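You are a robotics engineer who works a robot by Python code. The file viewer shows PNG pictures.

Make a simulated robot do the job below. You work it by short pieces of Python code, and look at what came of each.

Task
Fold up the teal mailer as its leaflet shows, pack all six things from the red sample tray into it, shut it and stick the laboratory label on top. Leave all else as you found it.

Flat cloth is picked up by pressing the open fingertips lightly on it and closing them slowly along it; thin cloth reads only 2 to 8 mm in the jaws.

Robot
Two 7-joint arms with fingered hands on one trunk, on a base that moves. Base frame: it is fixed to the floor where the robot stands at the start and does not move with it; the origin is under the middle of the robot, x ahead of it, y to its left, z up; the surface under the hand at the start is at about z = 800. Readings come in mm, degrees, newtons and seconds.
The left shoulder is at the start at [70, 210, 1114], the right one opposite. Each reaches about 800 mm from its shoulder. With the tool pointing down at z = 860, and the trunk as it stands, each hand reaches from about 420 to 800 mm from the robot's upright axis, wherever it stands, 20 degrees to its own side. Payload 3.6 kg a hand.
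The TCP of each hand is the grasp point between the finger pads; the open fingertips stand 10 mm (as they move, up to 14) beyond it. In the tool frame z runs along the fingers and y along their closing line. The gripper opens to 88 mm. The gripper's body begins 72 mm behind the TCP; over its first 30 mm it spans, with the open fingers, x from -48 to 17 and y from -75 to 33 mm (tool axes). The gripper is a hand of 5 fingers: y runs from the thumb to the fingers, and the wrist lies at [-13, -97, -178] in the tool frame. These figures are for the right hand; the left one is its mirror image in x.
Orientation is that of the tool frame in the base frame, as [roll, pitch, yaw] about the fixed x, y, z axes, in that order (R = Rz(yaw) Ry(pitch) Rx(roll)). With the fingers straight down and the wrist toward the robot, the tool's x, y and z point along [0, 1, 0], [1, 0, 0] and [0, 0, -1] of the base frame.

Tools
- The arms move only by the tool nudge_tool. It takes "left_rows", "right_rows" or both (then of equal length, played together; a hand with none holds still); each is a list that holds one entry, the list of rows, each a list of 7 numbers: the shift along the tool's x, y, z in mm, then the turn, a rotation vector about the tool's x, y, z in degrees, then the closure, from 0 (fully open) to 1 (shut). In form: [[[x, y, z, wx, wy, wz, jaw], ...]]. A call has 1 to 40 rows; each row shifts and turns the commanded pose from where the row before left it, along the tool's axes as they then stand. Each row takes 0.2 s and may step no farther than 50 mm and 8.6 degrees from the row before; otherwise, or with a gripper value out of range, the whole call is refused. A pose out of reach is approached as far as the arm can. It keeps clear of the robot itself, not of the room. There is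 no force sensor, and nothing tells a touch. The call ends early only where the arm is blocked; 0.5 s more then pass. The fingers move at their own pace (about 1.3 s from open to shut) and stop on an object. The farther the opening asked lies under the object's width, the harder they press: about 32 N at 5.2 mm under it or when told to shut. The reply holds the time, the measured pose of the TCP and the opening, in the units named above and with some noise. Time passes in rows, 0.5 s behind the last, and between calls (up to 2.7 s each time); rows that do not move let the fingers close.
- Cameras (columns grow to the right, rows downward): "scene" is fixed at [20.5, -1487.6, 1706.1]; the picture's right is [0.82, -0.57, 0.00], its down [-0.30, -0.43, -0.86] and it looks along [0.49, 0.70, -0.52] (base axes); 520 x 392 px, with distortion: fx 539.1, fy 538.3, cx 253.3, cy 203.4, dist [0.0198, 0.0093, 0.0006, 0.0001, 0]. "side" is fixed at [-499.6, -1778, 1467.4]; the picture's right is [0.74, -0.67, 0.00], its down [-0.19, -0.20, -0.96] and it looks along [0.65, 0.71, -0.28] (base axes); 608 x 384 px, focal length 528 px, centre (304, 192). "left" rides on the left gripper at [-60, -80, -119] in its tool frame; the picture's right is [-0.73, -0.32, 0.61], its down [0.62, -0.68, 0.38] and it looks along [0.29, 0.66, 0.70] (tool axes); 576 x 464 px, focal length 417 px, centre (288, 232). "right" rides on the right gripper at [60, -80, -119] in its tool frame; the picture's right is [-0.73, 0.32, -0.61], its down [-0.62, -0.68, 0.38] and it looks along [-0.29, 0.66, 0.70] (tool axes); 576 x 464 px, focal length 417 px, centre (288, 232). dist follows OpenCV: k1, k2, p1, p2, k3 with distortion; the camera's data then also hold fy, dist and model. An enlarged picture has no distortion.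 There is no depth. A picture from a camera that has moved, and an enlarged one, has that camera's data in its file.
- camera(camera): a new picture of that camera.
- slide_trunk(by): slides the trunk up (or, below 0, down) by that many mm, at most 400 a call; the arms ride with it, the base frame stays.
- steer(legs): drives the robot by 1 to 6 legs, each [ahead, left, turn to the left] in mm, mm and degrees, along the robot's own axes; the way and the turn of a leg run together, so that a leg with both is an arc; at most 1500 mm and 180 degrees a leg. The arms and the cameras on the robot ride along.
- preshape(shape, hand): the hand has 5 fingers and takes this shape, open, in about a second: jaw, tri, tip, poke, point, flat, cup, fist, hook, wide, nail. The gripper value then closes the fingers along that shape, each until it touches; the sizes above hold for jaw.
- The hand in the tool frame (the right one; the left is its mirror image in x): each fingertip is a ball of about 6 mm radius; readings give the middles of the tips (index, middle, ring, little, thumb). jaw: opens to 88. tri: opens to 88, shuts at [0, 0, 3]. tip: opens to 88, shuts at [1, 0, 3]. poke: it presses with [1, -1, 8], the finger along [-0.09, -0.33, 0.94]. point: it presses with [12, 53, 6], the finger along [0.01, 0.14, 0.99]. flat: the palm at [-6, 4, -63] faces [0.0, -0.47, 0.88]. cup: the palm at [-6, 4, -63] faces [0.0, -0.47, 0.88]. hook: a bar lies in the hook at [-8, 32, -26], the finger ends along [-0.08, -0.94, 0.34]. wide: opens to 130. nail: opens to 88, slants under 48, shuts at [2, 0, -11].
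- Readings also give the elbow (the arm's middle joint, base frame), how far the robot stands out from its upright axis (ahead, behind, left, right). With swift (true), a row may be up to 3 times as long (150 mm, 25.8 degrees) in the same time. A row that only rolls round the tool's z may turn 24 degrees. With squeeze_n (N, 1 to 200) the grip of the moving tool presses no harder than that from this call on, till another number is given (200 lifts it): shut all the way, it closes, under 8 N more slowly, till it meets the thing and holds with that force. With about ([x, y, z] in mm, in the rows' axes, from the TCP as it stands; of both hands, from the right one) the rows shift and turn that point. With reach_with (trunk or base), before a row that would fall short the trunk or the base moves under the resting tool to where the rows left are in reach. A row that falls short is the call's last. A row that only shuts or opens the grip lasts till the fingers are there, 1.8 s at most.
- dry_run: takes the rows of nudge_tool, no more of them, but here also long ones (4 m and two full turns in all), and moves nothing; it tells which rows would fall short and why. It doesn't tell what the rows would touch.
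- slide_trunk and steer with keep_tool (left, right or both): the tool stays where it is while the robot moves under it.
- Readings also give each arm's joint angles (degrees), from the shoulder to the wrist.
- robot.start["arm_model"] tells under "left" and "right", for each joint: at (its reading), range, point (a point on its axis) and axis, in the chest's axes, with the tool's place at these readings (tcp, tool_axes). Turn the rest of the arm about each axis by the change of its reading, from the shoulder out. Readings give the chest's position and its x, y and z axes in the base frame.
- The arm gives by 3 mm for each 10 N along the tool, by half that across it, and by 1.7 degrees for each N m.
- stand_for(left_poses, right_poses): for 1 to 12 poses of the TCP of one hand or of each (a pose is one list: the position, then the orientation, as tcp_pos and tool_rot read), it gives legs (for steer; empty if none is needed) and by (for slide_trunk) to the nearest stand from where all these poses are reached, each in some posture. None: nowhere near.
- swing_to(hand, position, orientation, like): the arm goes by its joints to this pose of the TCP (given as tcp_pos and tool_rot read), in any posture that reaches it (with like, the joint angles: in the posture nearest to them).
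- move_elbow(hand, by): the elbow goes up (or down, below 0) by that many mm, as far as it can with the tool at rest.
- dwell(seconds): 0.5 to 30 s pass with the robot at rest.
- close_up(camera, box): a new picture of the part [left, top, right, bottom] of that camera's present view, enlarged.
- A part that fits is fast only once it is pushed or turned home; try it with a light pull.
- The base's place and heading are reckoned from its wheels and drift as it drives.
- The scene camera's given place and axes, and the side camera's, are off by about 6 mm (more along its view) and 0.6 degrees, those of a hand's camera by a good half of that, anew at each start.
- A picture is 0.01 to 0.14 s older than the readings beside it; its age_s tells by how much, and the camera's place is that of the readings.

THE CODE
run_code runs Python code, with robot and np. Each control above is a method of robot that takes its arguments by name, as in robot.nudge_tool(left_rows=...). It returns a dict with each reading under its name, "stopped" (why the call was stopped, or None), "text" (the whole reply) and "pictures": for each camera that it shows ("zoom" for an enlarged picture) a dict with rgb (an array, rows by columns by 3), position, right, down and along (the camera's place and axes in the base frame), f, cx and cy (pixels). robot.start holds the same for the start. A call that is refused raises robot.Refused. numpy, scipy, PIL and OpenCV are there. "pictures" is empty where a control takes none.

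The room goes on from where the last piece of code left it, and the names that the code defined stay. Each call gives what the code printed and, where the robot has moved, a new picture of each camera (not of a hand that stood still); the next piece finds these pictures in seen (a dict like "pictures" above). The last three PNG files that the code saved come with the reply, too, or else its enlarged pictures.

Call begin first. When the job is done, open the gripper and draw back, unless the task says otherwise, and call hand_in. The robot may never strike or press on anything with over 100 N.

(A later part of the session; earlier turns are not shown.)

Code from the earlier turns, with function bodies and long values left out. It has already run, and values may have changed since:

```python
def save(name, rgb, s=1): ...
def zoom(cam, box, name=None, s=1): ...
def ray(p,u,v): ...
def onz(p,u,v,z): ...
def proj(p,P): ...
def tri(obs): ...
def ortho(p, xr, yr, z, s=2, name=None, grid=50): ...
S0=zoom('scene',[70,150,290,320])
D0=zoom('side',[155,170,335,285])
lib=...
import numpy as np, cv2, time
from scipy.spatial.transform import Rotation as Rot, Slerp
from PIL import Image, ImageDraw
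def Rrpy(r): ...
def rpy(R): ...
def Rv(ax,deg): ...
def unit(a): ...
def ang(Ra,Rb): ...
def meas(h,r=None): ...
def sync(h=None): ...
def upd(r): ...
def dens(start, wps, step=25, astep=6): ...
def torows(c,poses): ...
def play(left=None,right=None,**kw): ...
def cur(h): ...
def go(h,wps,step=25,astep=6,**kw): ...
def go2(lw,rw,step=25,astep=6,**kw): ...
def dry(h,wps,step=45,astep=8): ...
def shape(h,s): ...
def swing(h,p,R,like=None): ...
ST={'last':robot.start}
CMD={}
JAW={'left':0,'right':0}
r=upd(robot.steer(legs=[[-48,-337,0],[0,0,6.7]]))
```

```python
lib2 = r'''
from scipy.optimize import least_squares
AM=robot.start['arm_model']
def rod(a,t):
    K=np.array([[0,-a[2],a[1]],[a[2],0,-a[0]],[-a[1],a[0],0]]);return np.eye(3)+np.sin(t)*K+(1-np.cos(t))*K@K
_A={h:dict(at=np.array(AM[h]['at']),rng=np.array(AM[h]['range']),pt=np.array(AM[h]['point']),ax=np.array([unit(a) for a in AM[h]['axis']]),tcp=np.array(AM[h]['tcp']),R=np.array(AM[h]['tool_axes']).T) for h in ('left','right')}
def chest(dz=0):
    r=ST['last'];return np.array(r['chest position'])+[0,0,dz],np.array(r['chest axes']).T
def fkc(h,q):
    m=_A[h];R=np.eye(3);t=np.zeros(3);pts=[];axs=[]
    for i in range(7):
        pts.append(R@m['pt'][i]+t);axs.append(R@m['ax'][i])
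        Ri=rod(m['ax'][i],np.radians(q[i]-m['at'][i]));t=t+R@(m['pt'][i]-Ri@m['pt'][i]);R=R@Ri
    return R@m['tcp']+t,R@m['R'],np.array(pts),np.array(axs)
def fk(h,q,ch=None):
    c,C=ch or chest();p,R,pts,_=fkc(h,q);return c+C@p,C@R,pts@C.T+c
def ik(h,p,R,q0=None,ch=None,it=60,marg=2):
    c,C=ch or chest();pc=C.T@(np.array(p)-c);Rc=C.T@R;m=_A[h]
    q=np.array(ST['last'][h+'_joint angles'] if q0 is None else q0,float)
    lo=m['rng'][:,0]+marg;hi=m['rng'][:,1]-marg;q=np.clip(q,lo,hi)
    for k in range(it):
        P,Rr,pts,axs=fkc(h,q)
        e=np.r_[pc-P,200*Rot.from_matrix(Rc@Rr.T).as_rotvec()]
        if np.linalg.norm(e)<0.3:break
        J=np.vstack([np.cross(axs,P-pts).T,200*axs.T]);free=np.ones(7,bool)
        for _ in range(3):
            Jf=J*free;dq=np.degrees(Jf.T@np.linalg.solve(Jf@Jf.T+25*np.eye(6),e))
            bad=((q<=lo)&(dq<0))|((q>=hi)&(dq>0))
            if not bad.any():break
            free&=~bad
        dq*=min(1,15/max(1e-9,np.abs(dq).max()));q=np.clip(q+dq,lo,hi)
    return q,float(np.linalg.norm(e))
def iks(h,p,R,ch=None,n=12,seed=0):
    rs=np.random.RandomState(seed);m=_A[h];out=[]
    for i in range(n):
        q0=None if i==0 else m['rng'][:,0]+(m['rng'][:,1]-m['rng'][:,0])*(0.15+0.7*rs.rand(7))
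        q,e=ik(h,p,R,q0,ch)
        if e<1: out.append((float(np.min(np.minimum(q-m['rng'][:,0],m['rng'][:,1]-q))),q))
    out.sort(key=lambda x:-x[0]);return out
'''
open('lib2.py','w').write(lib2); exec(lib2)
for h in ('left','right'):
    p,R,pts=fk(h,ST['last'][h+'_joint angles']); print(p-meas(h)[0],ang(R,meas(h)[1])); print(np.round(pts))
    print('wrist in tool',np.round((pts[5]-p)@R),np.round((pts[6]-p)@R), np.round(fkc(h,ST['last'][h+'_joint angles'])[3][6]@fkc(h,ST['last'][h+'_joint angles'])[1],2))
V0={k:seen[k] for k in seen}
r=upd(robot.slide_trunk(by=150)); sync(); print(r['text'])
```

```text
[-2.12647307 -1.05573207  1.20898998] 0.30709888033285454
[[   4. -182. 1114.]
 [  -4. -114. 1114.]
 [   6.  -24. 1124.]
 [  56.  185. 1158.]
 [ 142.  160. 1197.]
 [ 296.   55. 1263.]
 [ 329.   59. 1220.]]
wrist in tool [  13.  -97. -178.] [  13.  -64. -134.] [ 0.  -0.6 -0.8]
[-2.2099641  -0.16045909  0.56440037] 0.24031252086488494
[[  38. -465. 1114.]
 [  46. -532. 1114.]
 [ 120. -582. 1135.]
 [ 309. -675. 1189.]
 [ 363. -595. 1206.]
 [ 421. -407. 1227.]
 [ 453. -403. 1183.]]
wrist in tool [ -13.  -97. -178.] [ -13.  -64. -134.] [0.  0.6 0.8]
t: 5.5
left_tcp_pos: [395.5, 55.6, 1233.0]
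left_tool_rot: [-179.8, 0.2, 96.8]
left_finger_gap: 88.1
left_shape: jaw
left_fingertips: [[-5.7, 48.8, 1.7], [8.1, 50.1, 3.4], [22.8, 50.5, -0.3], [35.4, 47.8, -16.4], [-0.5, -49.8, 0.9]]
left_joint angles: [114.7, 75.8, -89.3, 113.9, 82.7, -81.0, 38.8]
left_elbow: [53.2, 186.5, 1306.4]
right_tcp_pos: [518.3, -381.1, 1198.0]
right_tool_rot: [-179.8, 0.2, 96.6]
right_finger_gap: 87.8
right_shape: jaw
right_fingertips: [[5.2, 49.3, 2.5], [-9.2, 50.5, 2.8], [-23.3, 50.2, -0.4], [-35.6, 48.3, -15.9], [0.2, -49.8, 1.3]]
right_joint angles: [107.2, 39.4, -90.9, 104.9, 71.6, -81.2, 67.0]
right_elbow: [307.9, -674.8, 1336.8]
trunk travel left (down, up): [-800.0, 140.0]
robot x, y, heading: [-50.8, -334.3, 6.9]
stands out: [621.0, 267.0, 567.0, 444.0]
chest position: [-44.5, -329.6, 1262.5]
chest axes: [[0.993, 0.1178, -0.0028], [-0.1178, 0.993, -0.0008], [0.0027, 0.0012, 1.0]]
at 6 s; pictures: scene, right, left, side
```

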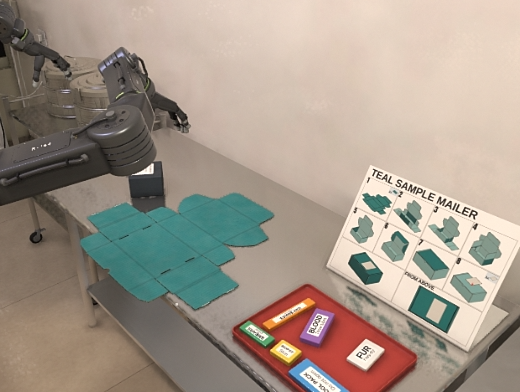

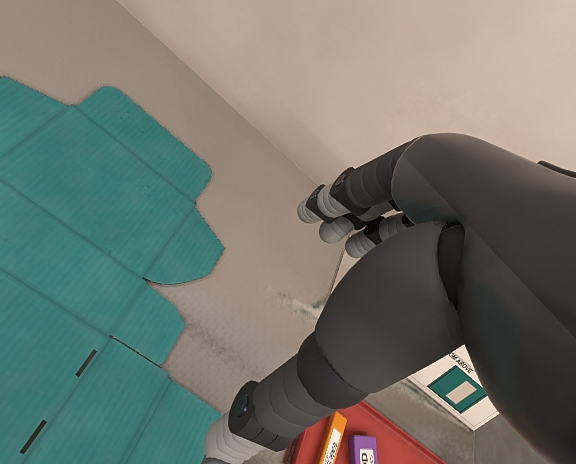

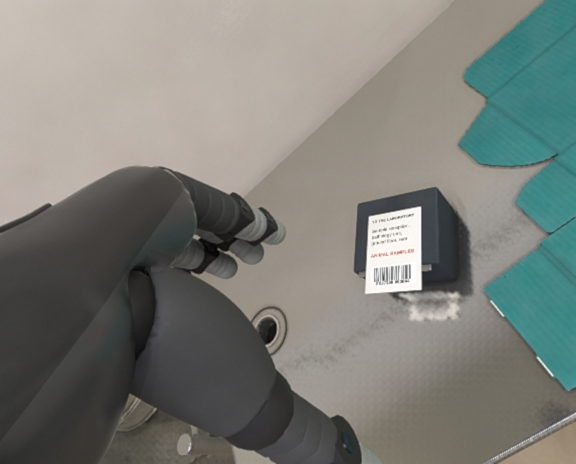

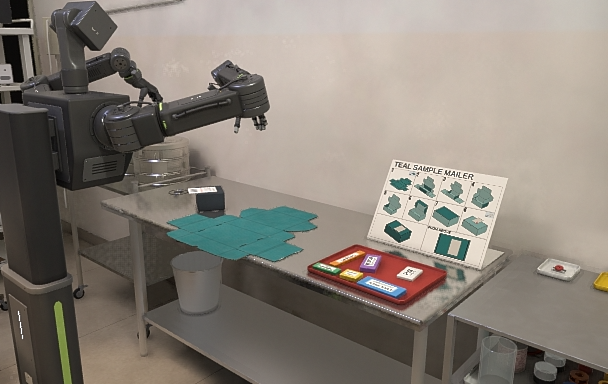

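```python
lib3=r'''
T0=np.array([508.,-272,0]); RT=Rv([0,0,1],6.7)
RD=np.array([[0,1,0],[1,0,0],[0,0,-1.]]).T
def W(u,v=None,z=None):
    p=np.array(u if v is None else [u,v,z],float); return p@RT.T+T0
def Tf(P): return (np.asarray(P,float)-T0)@RT
def Ori(yaw=0,pitch=0,roll=0):
    # yaw: wrist->fingers heading, left positive; pitch: fingers tilt ahead; roll about heading (positive: fingers swing to the left)
    return RT@Rv([0,0,1],yaw)@Rv([1,0,0],roll)@Rv([0,1,0],-pitch)@RD
def st():
    r=ST['last']
    for h in ('left','right'):
        p,R=meas(h);print(h,r[h+'_shape'],'T',np.round(Tf(p),1),'dev',np.round((p-CMD[h][0])@RT,1),round(ang(R,CMD[h][1]),1),'gap',r[h+'_finger_gap'],'q',np.round(r[h+'_joint angles']).astype(int).tolist())
def cam(c):
    r=robot.camera(camera=c);return r['pictures'][c]
'''
open('lib3.py','w').write(lib3); exec(lib3)
VIEWS=[('right',V0['right']),('left',V0['left']),('right',seen['right']),('left',seen['left'])]
st()
for h,p,R in [('right',W(-60,-110,1050),Ori(0,0)),('left',W(-60,130,1050),Ori(0,0)),('right',W(-60,-200,1030),Ori(40,0)),('left',W(-60,200,1030),Ori(-40,0)),('right',W(0,-250,1000),Ori(70,0))]:
    print(h,dry(h,[(p,R)]))
```

```text
left jaw T [ -73.5  338.5 1233. ] dev [0. 0. 0.] 0.0 gap 88.1 q [115, 76, -89, 114, 83, -81, 39]
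right jaw T [  -2.5 -109.6 1198. ] dev [0. 0. 0.] 0.0 gap 87.8 q [107, 39, -91, 105, 72, -81, 67]
right every row is in reach
right fingertips at the last pose, as now bent (base frame): [[507.0, -379.0, 1049.0], [510.0, -393.0, 1048.0], [512.0, -407.0, 1051.0], [511.0, -420.0, 1067.0], [410.0, -396.0, 1050.0]]
left every row is in reach
left fingertips at the last pose, as now bent (base frame): [[482.0, -150.0, 1050.0], [481.0, -136.0, 1049.0], [480.0, -122.0, 1052.0], [476.0, -110.0, 1068.0], [383.0, -157.0, 1050.0]]
right every row is in reach
right fingertips at the last pose, as now bent (base frame): [[500.0, -440.0, 1029.0], [511.0, -449.0, 1028.0], [521.0, -458.0, 1031.0], [529.0, -469.0, 1047.0], [436.0, -516.0, 1029.0]]
left every row is in reach
left fingertips at the last pose, as now bent (base frame): [[463.0, -112.0, 1030.0], [471.0, -101.0, 1029.0], [479.0, -90.0, 1032.0], [484.0, -78.0, 1048.0], [383.0, -54.0, 1031.0]]
right every row is in reach
right fingertips at the last pose, as now bent (base frame): [[542.0, -473.0, 999.0], [556.0, -475.0, 998.0], [569.0, -478.0, 1001.0], [582.0, -483.0, 1017.0], [524.0, -570.0, 999.0]]
at 6 s; pictures: scene, side
```

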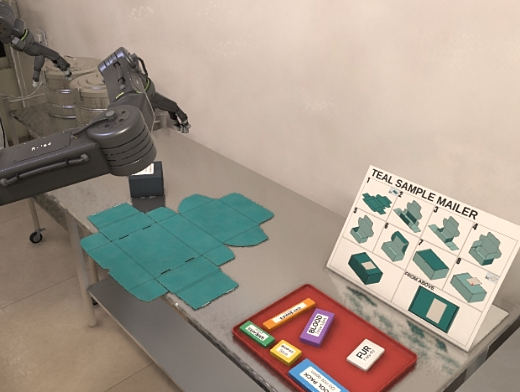

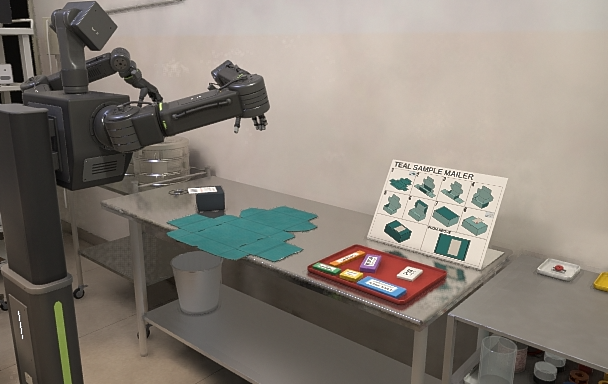

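```python
def sheet(ims,name,cols=3,s=1):
    ims=[np.asarray(i) for i in ims];h=max(i.shape[0] for i in ims);w=max(i.shape[1] for i in ims)
    rows=(len(ims)+cols-1)//cols;out=np.zeros((rows*h,cols*w,3),np.uint8)
    for k,i in enumerate(ims): out[k//cols*h:k//cols*h+i.shape[0],k%cols*w:k%cols*w+i.shape[1]]=i
    save(name,out,s)
for (u,v,z,yaw,pit) in [(-90,-110,1060,0,0),(-70,-200,1030,35,0),(0,-260,1000,65,0),(-60,-130,930,10,10)]:
    go2([(W(u,-v+20,z),Ori(-yaw,pit),0)],[(W(u,v,z),Ori(yaw,pit),0)],step=40)
    upd(robot.dwell(seconds=0.6)); st()
    for h in ('right','left'): VIEWS.append((h,cam(h)))
sheet([v[1]['rgb'] for v in VIEWS[4:]],'a.png',4,0.8)
```

```text
left jaw T [ -90.7  128.4 1061.5] dev [-0.7 -1.6  1.5] 0.2 gap 88.1 q [108, 44, -114, 129, 54, -72, 94]
right jaw T [ -90.7 -110.1 1061.8] dev [-0.7 -0.1  1.8] 0.2 gap 87.4 q [109, 43, -115, 129, 54, -71, 95]
left jaw T [ -70.7  218.7 1029.9] dev [-0.7 -1.3 -0.1] 0.3 gap 88.1 q [110, 65, -123, 119, 73, -38, 27]
right jaw T [ -72.1 -200.1 1029.9] dev [-2.1 -0.1 -0.1] 0.2 gap 87.4 q [110, 64, -123, 119, 72, -38, 28]
left jaw T [-7.0000e-01  2.7810e+02  1.0004e+03] dev [-0.7 -1.9  0.4] 0.1 gap 88.1 q [92, 57, -109, 83, 125, -48, -57]
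right jaw T [-6.000e-01 -2.613e+02  9.999e+02] dev [-0.6 -1.3 -0.1] 0.4 gap 87.4 q [93, 57, -109, 83, 125, -48, -56]
left jaw T [-60.  149.3 932.2] dev [ 0.  -0.7  2.2] 0.2 gap 88.1 q [76, 52, -106, 121, 18, -60, 86]
right jaw T [ -63.5 -129.9  930.5] dev [-3.5  0.1  0.5] 0.4 gap 87.4 q [75, 51, -105, 122, 17, -60, 86]
at 17 s; pictures: scene, right, left, side, a.png
```

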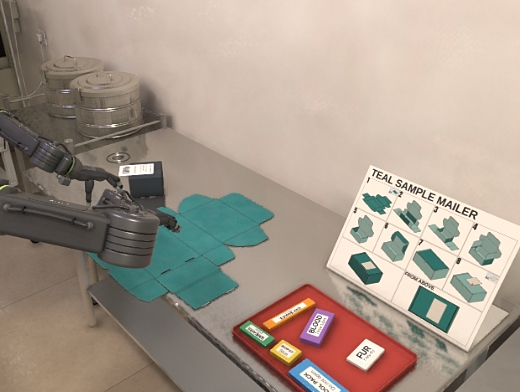

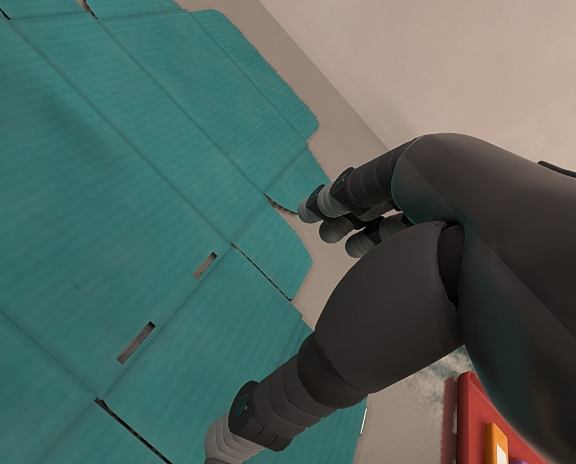

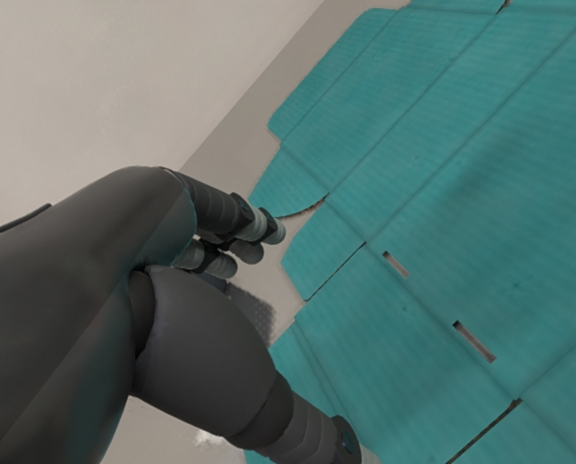

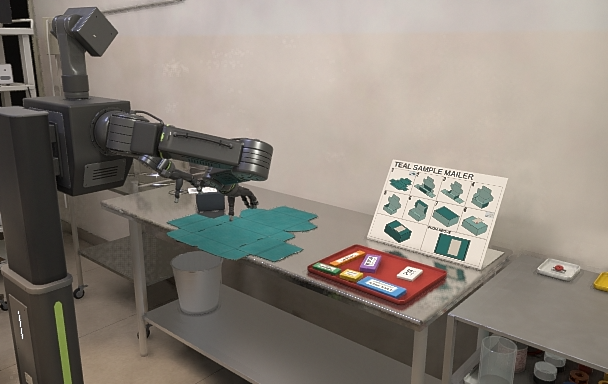

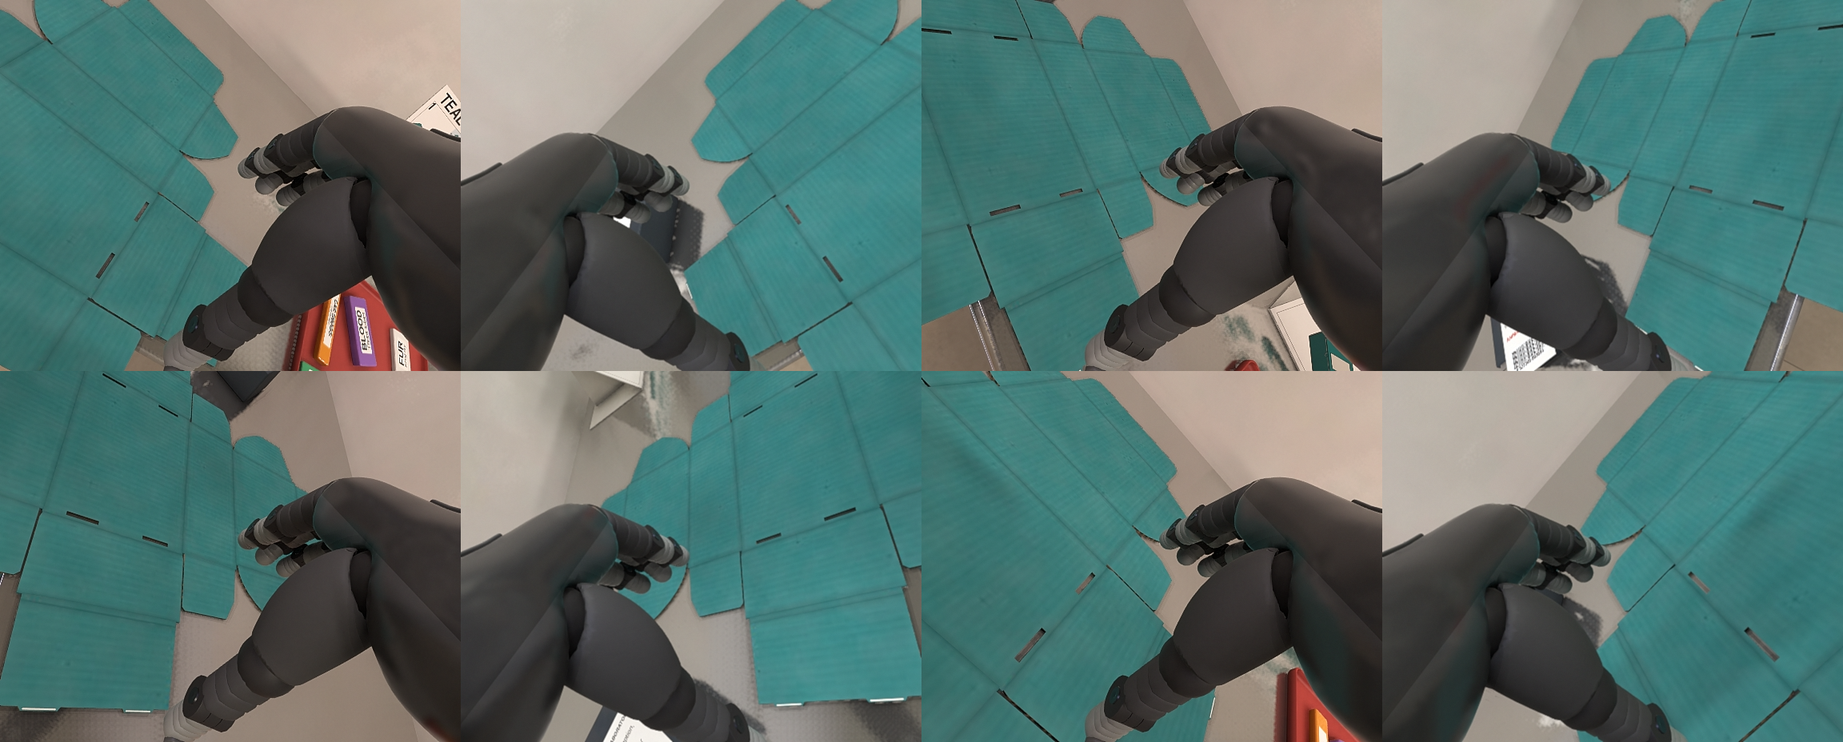

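```python
R1=VIEWS[4][1];R3=VIEWS[8][1];R4=VIEWS[10][1];L4=VIEWS[11][1];L1=VIEWS[5][1];R0_=VIEWS[0][1]
print([ (Tf(x[0]).round(1),x[1]) for x in [tri([(R1,105/.8,265/.8),(R3,82/.8,(517-371)/.8),(R4,136,342),(R0_,68,429)]), tri([(R1,142/.8,211/.8),(R3,155/.8,(540-371)/.8),(R4,205,265),(R0_,132,335)]),
 tri([(L1,(833-461)/.8,268/.8),(L4,474,341),(VIEWS[9][1],(840-461)/.8,(514-371)/.8)])]])
def orthoT(p,ur,vr,z,s=2,name=None,grid=50,frame=None):
    us=np.arange(ur[1],ur[0],-1/s); vs=np.arange(vr[1],vr[0],-1/s)
    U,V=np.meshgrid(us,vs,indexing='ij')
    uv=proj(p,(frame or W)(np.stack([U,V,np.full_like(U,z)],-1))).astype(np.float32)
    im=cv2.remap(np.ascontiguousarray(p['rgb']),uv[...,0],uv[...,1],cv2.INTER_CUBIC)
    if grid:
        I=Image.fromarray(im);d=ImageDraw.Draw(I)
        for x in range(int(np.ceil(ur[0]/grid)*grid),int(ur[1]),grid):
            for y in range(int(np.ceil(vr[0]/grid)*grid),int(vr[1]),grid):
                u=(vr[1]-y)*s;v=(ur[1]-x)*s
                d.line([u-4,v,u+4,v],fill=(255,255,0));d.line([u,v-4,u,v+4],fill=(255,255,0))
            d.text((2,(ur[1]-x)*s-5),str(x),fill=(255,255,0))
        for y in range(int(np.ceil(vr[0]/grid)*grid),int(vr[1]),grid):
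            d.text(((vr[1]-y)*s-10,2),str(y),fill=(255,255,0))
        im=np.array(I)
    if name: save(name,im)
    return im
```

```text
[(array([ -36.8, -111.3,  807.9]), [0.4, 1.7, 1.7, 2.6]), (array([  42.7, -111. ,  809.6]), [0.8, 1.6, 2.1, 2.4]), (array([-40.1, 116.7, 796.2]), [2.5, 1.4, 3.4])]
at 17 s; pictures: none, as the robot has not moved
```

```python
o=orthoT(S0,(-200,420),(-330,330),803,1.8,'a.png')
```

```text
at 17 s; pictures: a.png
```

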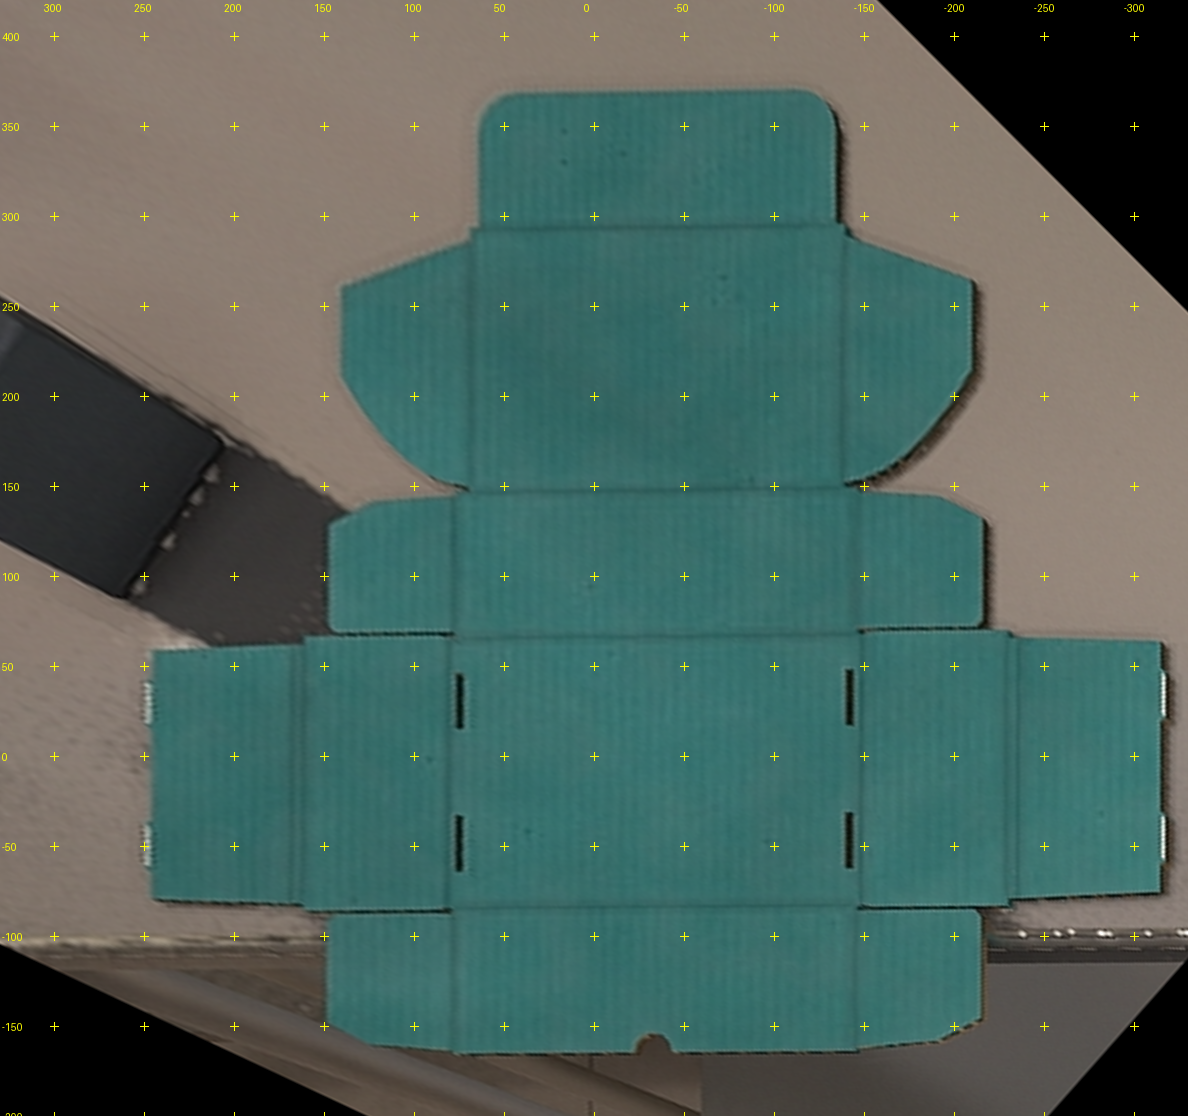

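```python
def teal(im):
    im=im.astype(np.float32);return np.clip((im[...,1]-im[...,0]-8)/30,0,1)
def px2T(x,y): return np.array([420-y/1.8,330-x/1.8])
feat_px=[(460,701),(459,843),(849,697),(849,839),(341,287),(972,281),(472,232),(845,230),(490,100),(826,98),(330,523),(984,520),(153,651),(1161,643),(153,899),(1161,892),(654,1040),(345,380),(970,372),(305,638),(1010,633),(305,908),(1010,904),(440,488),(870,486)]
FT=np.array([px2T(*f) for f in feat_px]); 
S1=zoom('side',[155,170,335,285])
allv=VIEWS+[('scene',S0),('side',D0)]
s=3;zr=803
ref=teal(orthoT(S0,(-220,440),(-360,360),zr,s,grid=0))
obs=[]
def ipx(u,v): return int(round((440-u)*s)),int(round((360-v)*s))
for k,(c,p) in enumerate(allv):
    raw=orthoT(p,(-220,440),(-360,360),zr,s,grid=0); im=teal(raw)
    off={'right':(8,35),'left':(8,35),'scene':(0,0),'side':(-6,16)}[c]
    n=0
    for j,(u,v) in enumerate(FT):
        r0,c0=ipx(u,v);hw=(20 if j<4 else 14)*s
        t=ref[r0-hw:r0+hw,c0-hw:c0+hw]
        r1,c1=ipx(u+off[0],v+off[1]);sw=hw+12*s
        if min(r1,c1)<sw: continue
        w=im[r1-sw:r1+sw,c1-sw:c1+sw]
        if w.shape!=(2*sw,2*sw): continue
        m=cv2.matchTemplate(w,t,cv2.TM_CCOEFF_NORMED);_,mx,_,loc=cv2.minMaxLoc(m)
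        if mx<(0.75 if j<4 else 0.93) or min(loc)==0 or max(loc)==m.shape[0]-1: continue
        rr=r1-sw+loc[1]+hw;cc=c1-sw+loc[0]+hw
        if (raw[rr-hw:rr+hw,cc-hw:cc+hw].sum(-1)==0).mean()>0: continue
        uv=proj(p,W(440-rr/s,360-cc/s,zr)); obs.append((k,j,uv[0],uv[1]));n+=1
    print(k,c,n,end='; ')
names=['right','left','scene','side']
def corr(p,x):
    C=np.array([p['right'],p['down'],p['along']]).T
    U,_,Vt=np.linalg.svd(C);C=U@Vt
    C2=C@Rot.from_rotvec(np.radians(x[3:6])).as_matrix()
    q=dict(p);q['position']=np.array(p['position'])+C@x[:3];q['right'],q['down'],q['along']=C2.T;return q
def res(x):
    cams={n:x[6*i:6*i+6] for i,n in enumerate(names)};z=x[24];P=x[25:].reshape(-1,2)
    cp=[corr(p,cams[c]) for c,p in allv];r=[]
    for k,j,a,b in obs:
        X=W(P[j,0],P[j,1],z);d=np.linalg.norm(X-cp[k]['position'])
        r+=list((proj(cp[k],X)-[a,b])*d/cp[k]['f']/0.8)
    for n in names:
        sp,sa=(3.5,.35) if n in('left','right') else (10,.8)
        r+=list(cams[n][:3]/sp)+list(cams[n][3:]/sa)
    r+=list(((P-FT-[8,35])/200).ravel())
    return np.array(r)
x0=np.r_[np.zeros(24),803,(FT+[8,35]).ravel()]
so=least_squares(res,x0,loss='soft_l1')
x=so.x;np.set_printoptions(suppress=True,precision=2,linewidth=150)
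print();print(x[:24].reshape(4,6),x[24],np.sqrt(np.mean(so.fun[:2*len(obs)]**2))*.8);print(x[25:].reshape(-1,2).T)
cov=np.linalg.inv(so.jac.T@so.jac);print(np.sqrt(np.diag(cov))[:27])
```

```text
0 right 5; 1 left 2; 2 right 4; 3 left 0; 4 right 9; 5 left 4; 6 right 10; 7 left 9; 8 right 8; 9 left 10; 10 right 4; 11 left 8; 12 scene 25; 13 side 25; 
[[-1.92  0.02 -4.53 -0.46 -0.15 -0.06]
 [-0.21 -3.69 -0.    0.23  0.32 -0.07]
 [-3.34 -6.88 -5.21  0.38 -0.27  0.03]
 [-4.7  -0.16 -4.74  0.27  0.04 -0.41]] 801.4008574718013 0.971670780475977
[[  40.07  -41.     41.27  -39.33  275.62  277.68  307.22  307.6   382.15  382.2   140.55  142.23   68.58   71.91  -72.88  -69.3  -153.01  217.16
   225.9    75.59   78.06  -77.99  -76.18  161.76  161.74]
 [ 112.83  112.47 -110.56 -110.86  182.68 -179.18  108.09 -105.3    98.03  -95.15  187.3  -187.45  288.97 -287.84  287.91 -288.89    0.38  173.54
  -178.4   201.35 -201.32  201.74 -202.14  126.57 -121.64]]
[1.58 1.51 1.65 0.14 0.13 0.1  1.57 1.59 1.69 0.13 0.12 0.1  3.94 3.76 3.72 0.12 0.14 0.09 4.39 3.27 4.22 0.08 0.13 0.07 1.97 0.52 0.6 ]
at 17 s; pictures: 041_zoom.png
```

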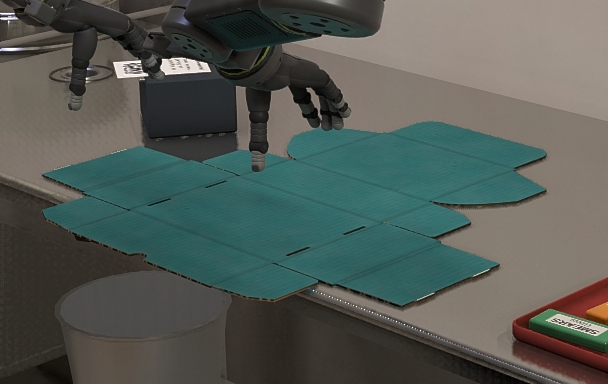

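```python
CAL={n:x[6*i:6*i+6].copy() for i,n in enumerate(names)}
BA0=dict(obs=list(obs),allv=list(allv),x=x.copy())
def camc(c): return corr(cam(c),CAL[c])
SZ={'scene':(520,392),'side':(608,384),'left':(576,464),'right':(576,464)}
FIX={c:corr({k:v for k,v in robot.start['pictures'][c].items() if k!='rgb'},CAL[c]) for c in ('scene','side')}
def look(c,P,rad,raw=False):
    # enlarged, calibrated picture of camera c round world point P
    p=FIX[c] if c in FIX else camc(c)
    uv=proj(p,P);d=(np.array(P)-p['position'])@p['along'];w,h=SZ[c]
    hh=max(rad*p['f']/d,h/12);hw=hh*w/h
    if hw>w/2: hw=w/2;hh=h/2
    cx=np.clip(uv[0],hw,w-hw);cy=np.clip(uv[1],hh,h-hh)
    z=robot.close_up(camera=c,box=[float(cx-hw),float(cy-hh),float(cx+hw),float(cy+hh)])['pictures']['zoom']
    return z if raw else corr(z,CAL[c])
go2([(W(20,60,1000),Ori(-39,0),0)],[(W(-60,-200,1000),Ori(10,10),0),(W(-90,-420,1000),Ori(10,20),0)],step=40)
st()
ims=[];SH={}
for sh,j in [('jaw',0),('jaw',1),('poke',0),('point',0),('flat',0),('nail',0.5),('nail',1),('tip',1),('hook',0)]:
    shape('left',sh)
    if j: go('left',[(None,None,j)])
    r=upd(robot.dwell(seconds=0.8))
    print(sh,j,r['left_fingertips'],r['left_finger_gap'])
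    p,R=meas('left');z=look('side',p+R@[0,-20,-60],115);SH[sh,j]=(z,p,R,r['left_fingertips'])
    ims.append(z['rgb'][:,100:520])
sheet(ims,'a.png',3,1.1)
```

```text
left jaw T [  19.3   59.1 1000.6] dev [-0.7 -0.9  0.6] 0.4 gap 88.1 q [94, 32, -109, 93, 72, -40, 32]
right jaw T [ -92.3 -420.6 1000.1] dev [-2.3 -0.6  0.1] 0.4 gap 87.4 q [77, 98, -101, 114, 50, -12, 35]
jaw 0 [[-5.7, 48.8, 1.7], [8.1, 50.1, 3.4], [22.8, 50.5, -0.3], [35.4, 47.8, -16.4], [-0.5, -49.8, 0.9]] 88.1
jaw 1 [[-4.9, -2.7, 1.9], [9.7, 2.1, 2.9], [23.0, 2.5, 0.0], [36.5, 32.2, -10.4], [2.1, 2.5, -0.4]] 0.1
poke 0 [[-2.4, 0.6, 2.1], [8.1, -3.3, -39.3], [20.8, -6.1, -46.7], [33.1, -6.5, -51.7], [-4.9, -2.1, -34.1]] 0.1
point 0 [[-11.2, 50.0, 2.7], [8.5, -6.1, -47.7], [20.4, -9.1, -52.9], [31.2, -8.2, -56.0], [-15.2, 25.3, -22.2]] 0.1
flat 0 [[-9.7, 79.5, -20.2], [9.2, 84.7, -11.2], [27.6, 82.4, -19.8], [46.1, 63.2, -30.1], [-34.5, 47.3, -38.7]] 80.5
nail 0.5 [[-1.1, 27.8, -11.0], [6.5, -2.9, -39.4], [20.9, -6.3, -46.4], [29.8, -6.4, -52.0], [-1.4, -28.5, -10.8]] 44.1
nail 1 [[-4.4, 1.9, -9.7], [6.8, -2.1, -47.0], [20.7, -4.6, -53.2], [29.7, -6.0, -57.1], [-0.8, -5.3, -10.6]] 0.0
tip 1 [[0.2, 34.8, 2.9], [7.2, -3.2, -38.5], [21.0, -5.9, -47.6], [30.8, -7.3, -52.7], [0.5, -2.7, 3.3]] 25.2
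hook 0 [[-5.8, 27.7, -14.2], [9.6, 30.9, -9.7], [24.2, 25.9, -12.7], [39.8, 17.8, -25.9], [-42.2, 41.3, -35.0]] 40.0
at 55 s; pictures: scene, right, left, side, a.png
```

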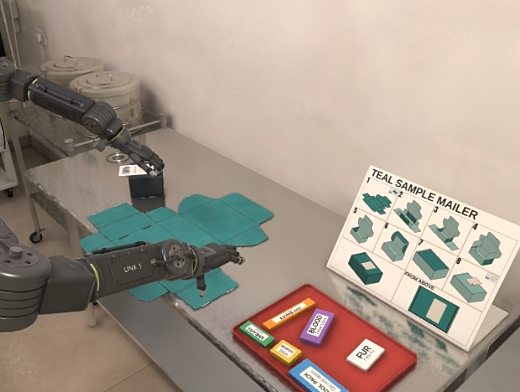

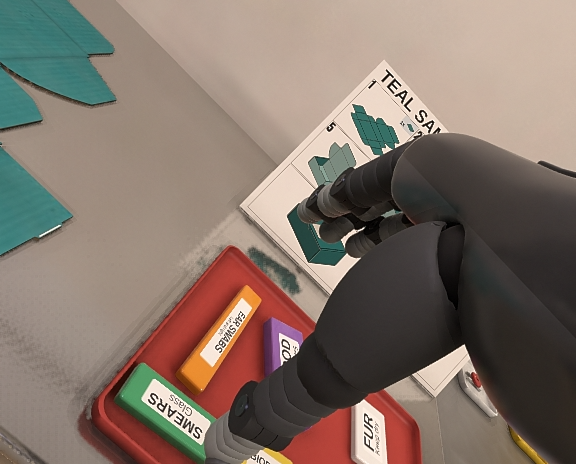

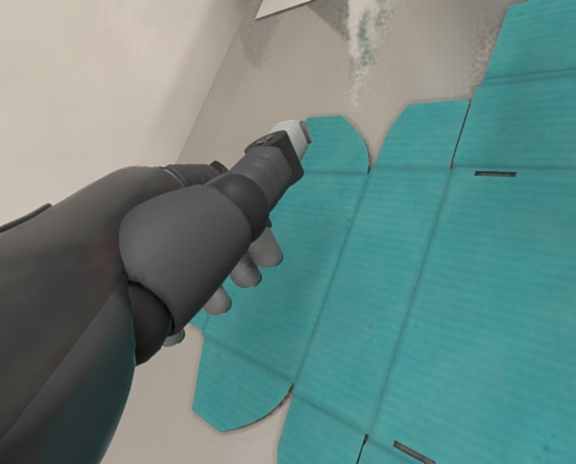

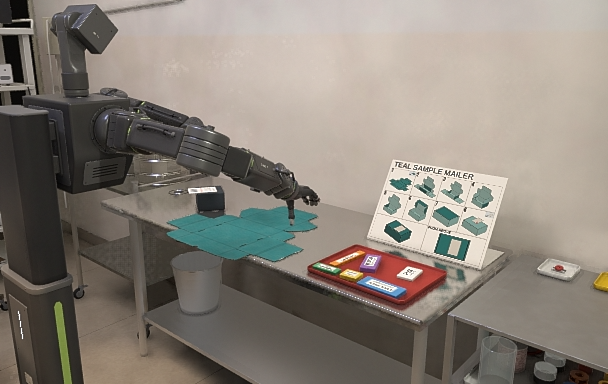

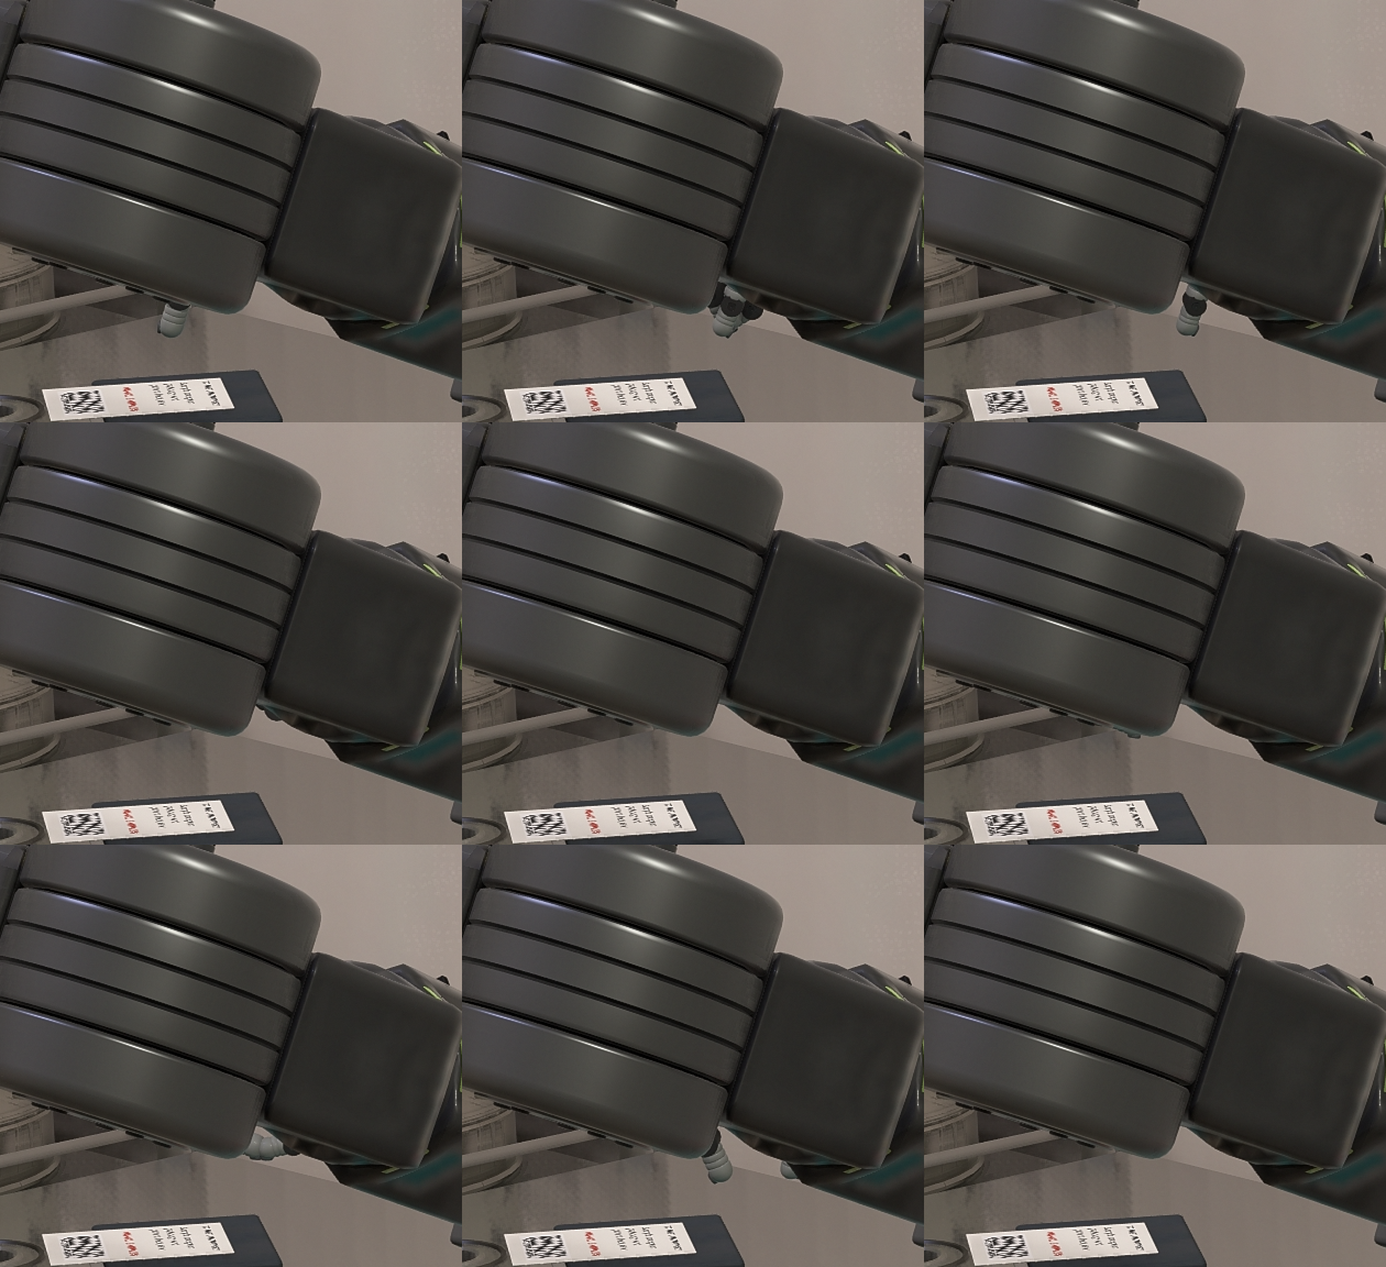

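```python
def toolview(z,p,R,plane='yz',c=0,yr=(-130,110),zr=(-190,20),s=2):
    a=np.arange(yr[0],yr[1],1/s);b=np.arange(zr[0],zr[1],1/s);B,A=np.meshgrid(b,a,indexing='ij')
    L=np.stack([np.full_like(A,c),A,B],-1) if plane=='yz' else np.stack([A,np.full_like(A,c),B],-1)
    uv=proj(z,L@R.T+p).astype(np.float32)
    I=Image.fromarray(cv2.remap(np.ascontiguousarray(z['rgb']),uv[...,0],uv[...,1],cv2.INTER_CUBIC));d=ImageDraw.Draw(I)
    for yy in range(-120,120,20):
        for zz in range(-180,21,20):
            u=(yy-yr[0])*s;v=(zz-zr[0])*s;d.ellipse([u-1,v-1,u+1,v+1],fill=(255,255,0) if (yy and zz) else (255,0,0))
    return np.array(I)
go('left',[(W(40,60,1000),Ori(-29,0,-27),0)]);st()
ims=[];SH={}
for sh,j in [('jaw',0),('jaw',.85),('poke',0),('point',0),('flat',0),('nail',0.5),('nail',1),('tip',.9),('hook',0)]:
    shape('left',sh)
    if j: go('left',[(None,None,j)])
    r=upd(robot.dwell(seconds=1.2))
    print(sh,j,r['left_fingertips'],r['left_finger_gap'])
    p,R=meas('left');z=look('scene',p+R@[0,-20,-80],125);SH[sh,j]=(z,p,R,r['left_fingertips'])
    ims.append(toolview(z,p,R))
sheet(ims,'a.png',3,1)
```

```text
left hook T [  39.6   60.3 1000.5] dev [-0.4  0.3  0.5] 0.4 gap 40.0 q [83, 35, -97, 79, 104, -36, 14]
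right jaw T [ -91.9 -420.9 1000.1] dev [-1.9 -0.9  0.1] 0.4 gap 87.4 q [77, 98, -102, 114, 50, -11, 35]
jaw 0 [[-5.3, 49.3, 2.9], [9.2, 50.6, 3.2], [23.2, 50.2, 0.0], [36.5, 47.6, -15.9], [0.1, -50.1, 1.0]] 86.3
jaw 0.85 [[-5.3, 11.2, 3.4], [10.1, 11.8, 2.8], [22.5, 13.2, -0.2], [36.1, 15.0, -10.0], [-0.6, -12.7, 1.6]] 12.9
poke 0 [[-1.8, -0.2, 1.2], [8.4, -2.6, -38.9], [20.3, -6.2, -46.7], [30.8, -7.7, -51.0], [-5.0, -1.8, -34.0]] 0.0
point 0 [[-10.9, 48.7, 1.6], [9.0, -6.5, -48.2], [20.6, -8.8, -51.6], [30.5, -8.0, -55.6], [-15.2, 26.1, -22.3]] 0.0
flat 0 [[-9.1, 78.1, -17.0], [9.7, 88.6, -15.9], [27.7, 82.4, -19.8], [46.5, 63.5, -29.8], [-35.1, 47.2, -39.9]] 0.0
nail 0.5 [[0.4, 28.4, -10.0], [6.9, -3.3, -38.8], [20.6, -6.2, -46.6], [31.4, -6.2, -52.0], [-1.9, -28.3, -11.1]] 43.8
nail 1 [[-3.9, 1.9, -10.9], [6.3, -1.6, -48.1], [20.7, -5.7, -52.8], [31.1, -6.0, -57.7], [-1.6, -5.2, -11.2]] 0.0
tip 0.9 [[-0.9, 10.5, 4.3], [8.2, -3.1, -38.6], [21.5, -6.2, -47.0], [30.0, -7.1, -52.5], [0.4, -10.5, 2.6]] 7.9
hook 0 [[-7.1, 27.9, -13.9], [9.1, 30.5, -9.1], [24.0, 26.2, -12.2], [39.1, 17.8, -25.6], [-41.1, 41.4, -35.2]] 39.9
at 87 s; pictures: scene, left, side, a.png
```

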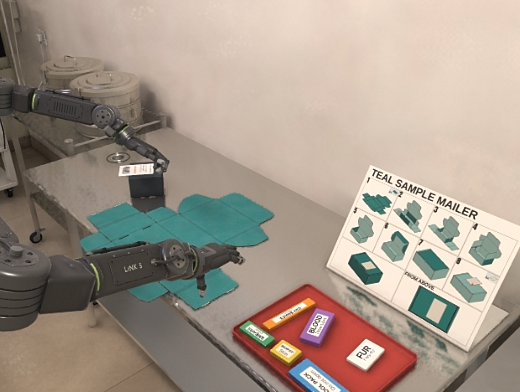

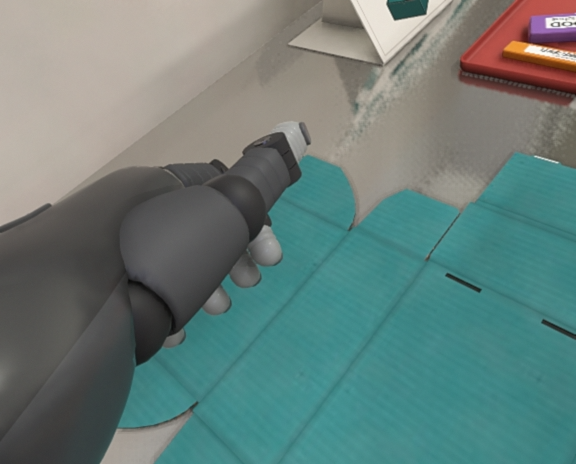

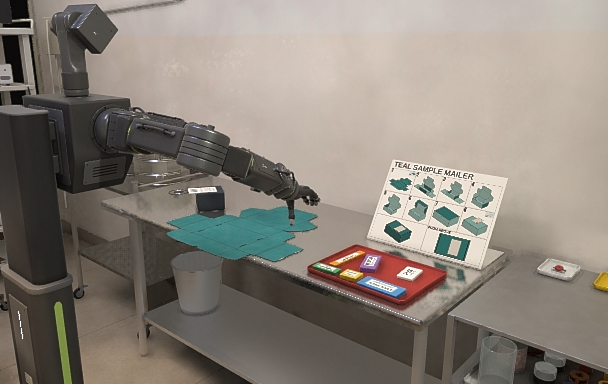

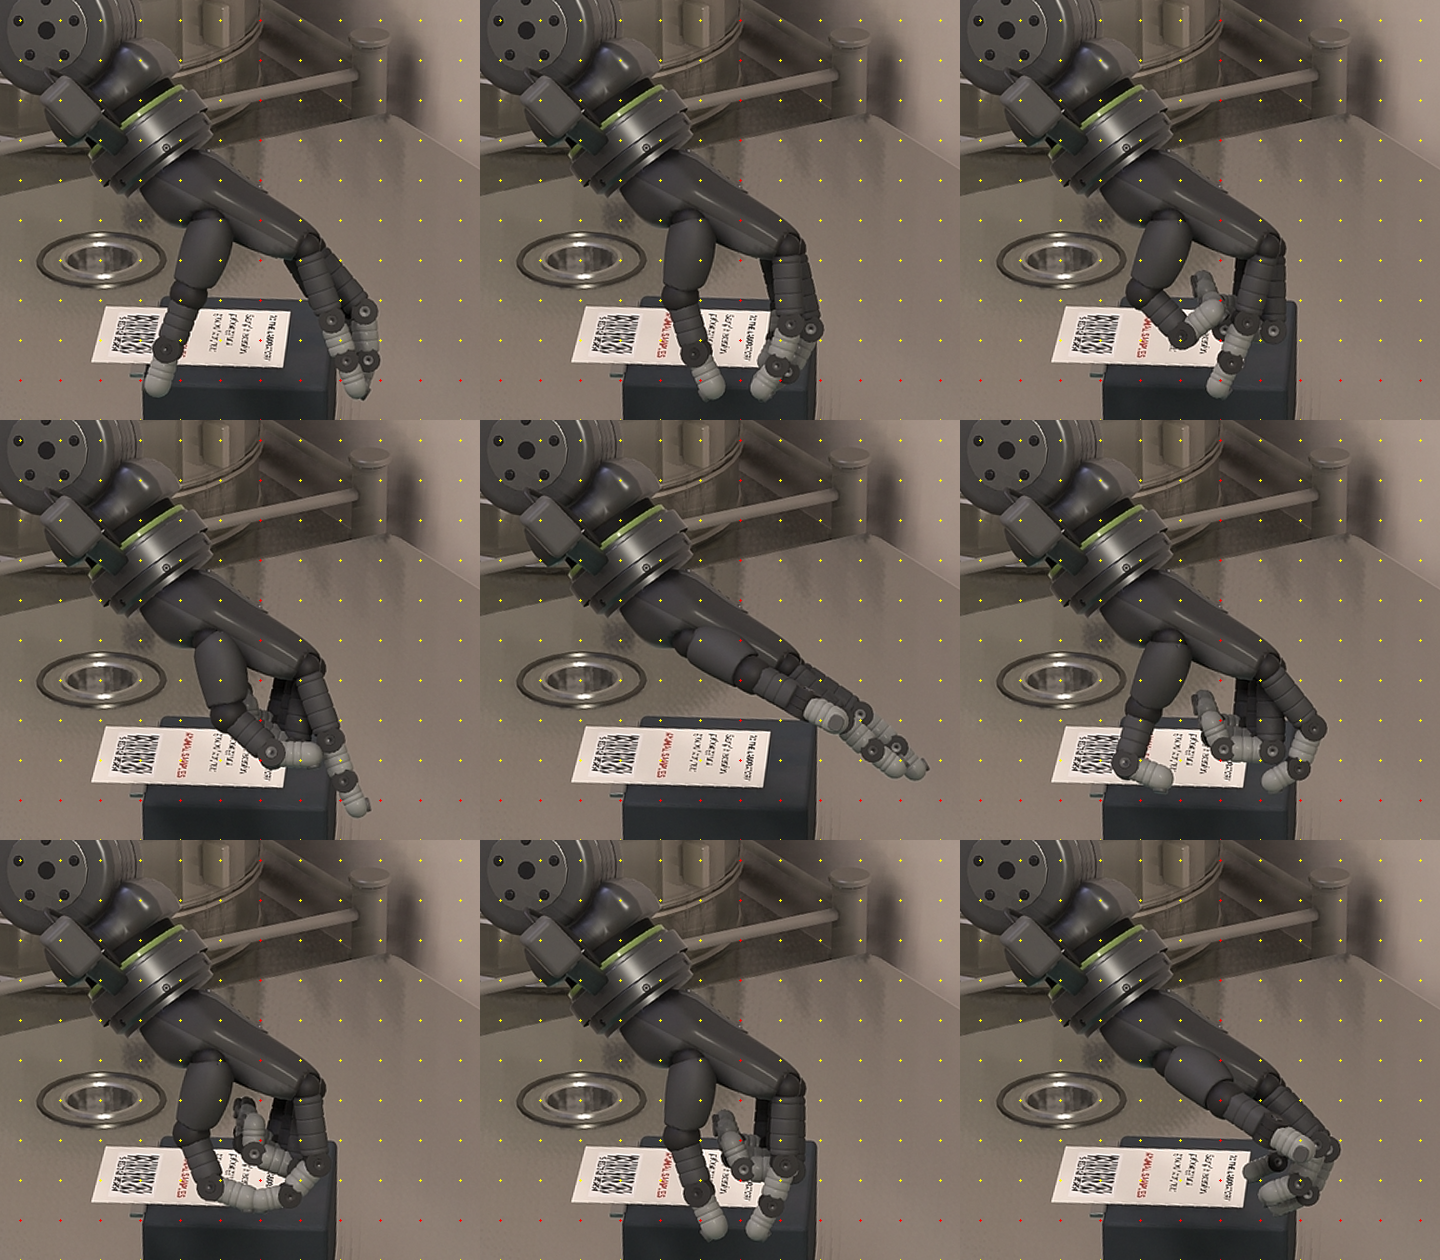

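```python
shape('left','jaw')
zz=801.4
a=orthoT(corr(VIEWS[8][1],CAL['right']),(-180,200),(-310,-60),zz,3,grid=20)
b=orthoT(corr(S0,CAL['scene']),(20,400),(-230,20),zz,3,grid=20)
sheet([a,b],'a.png',2)
```

```text
at 88 s; pictures: scene, left, side, a.png
```

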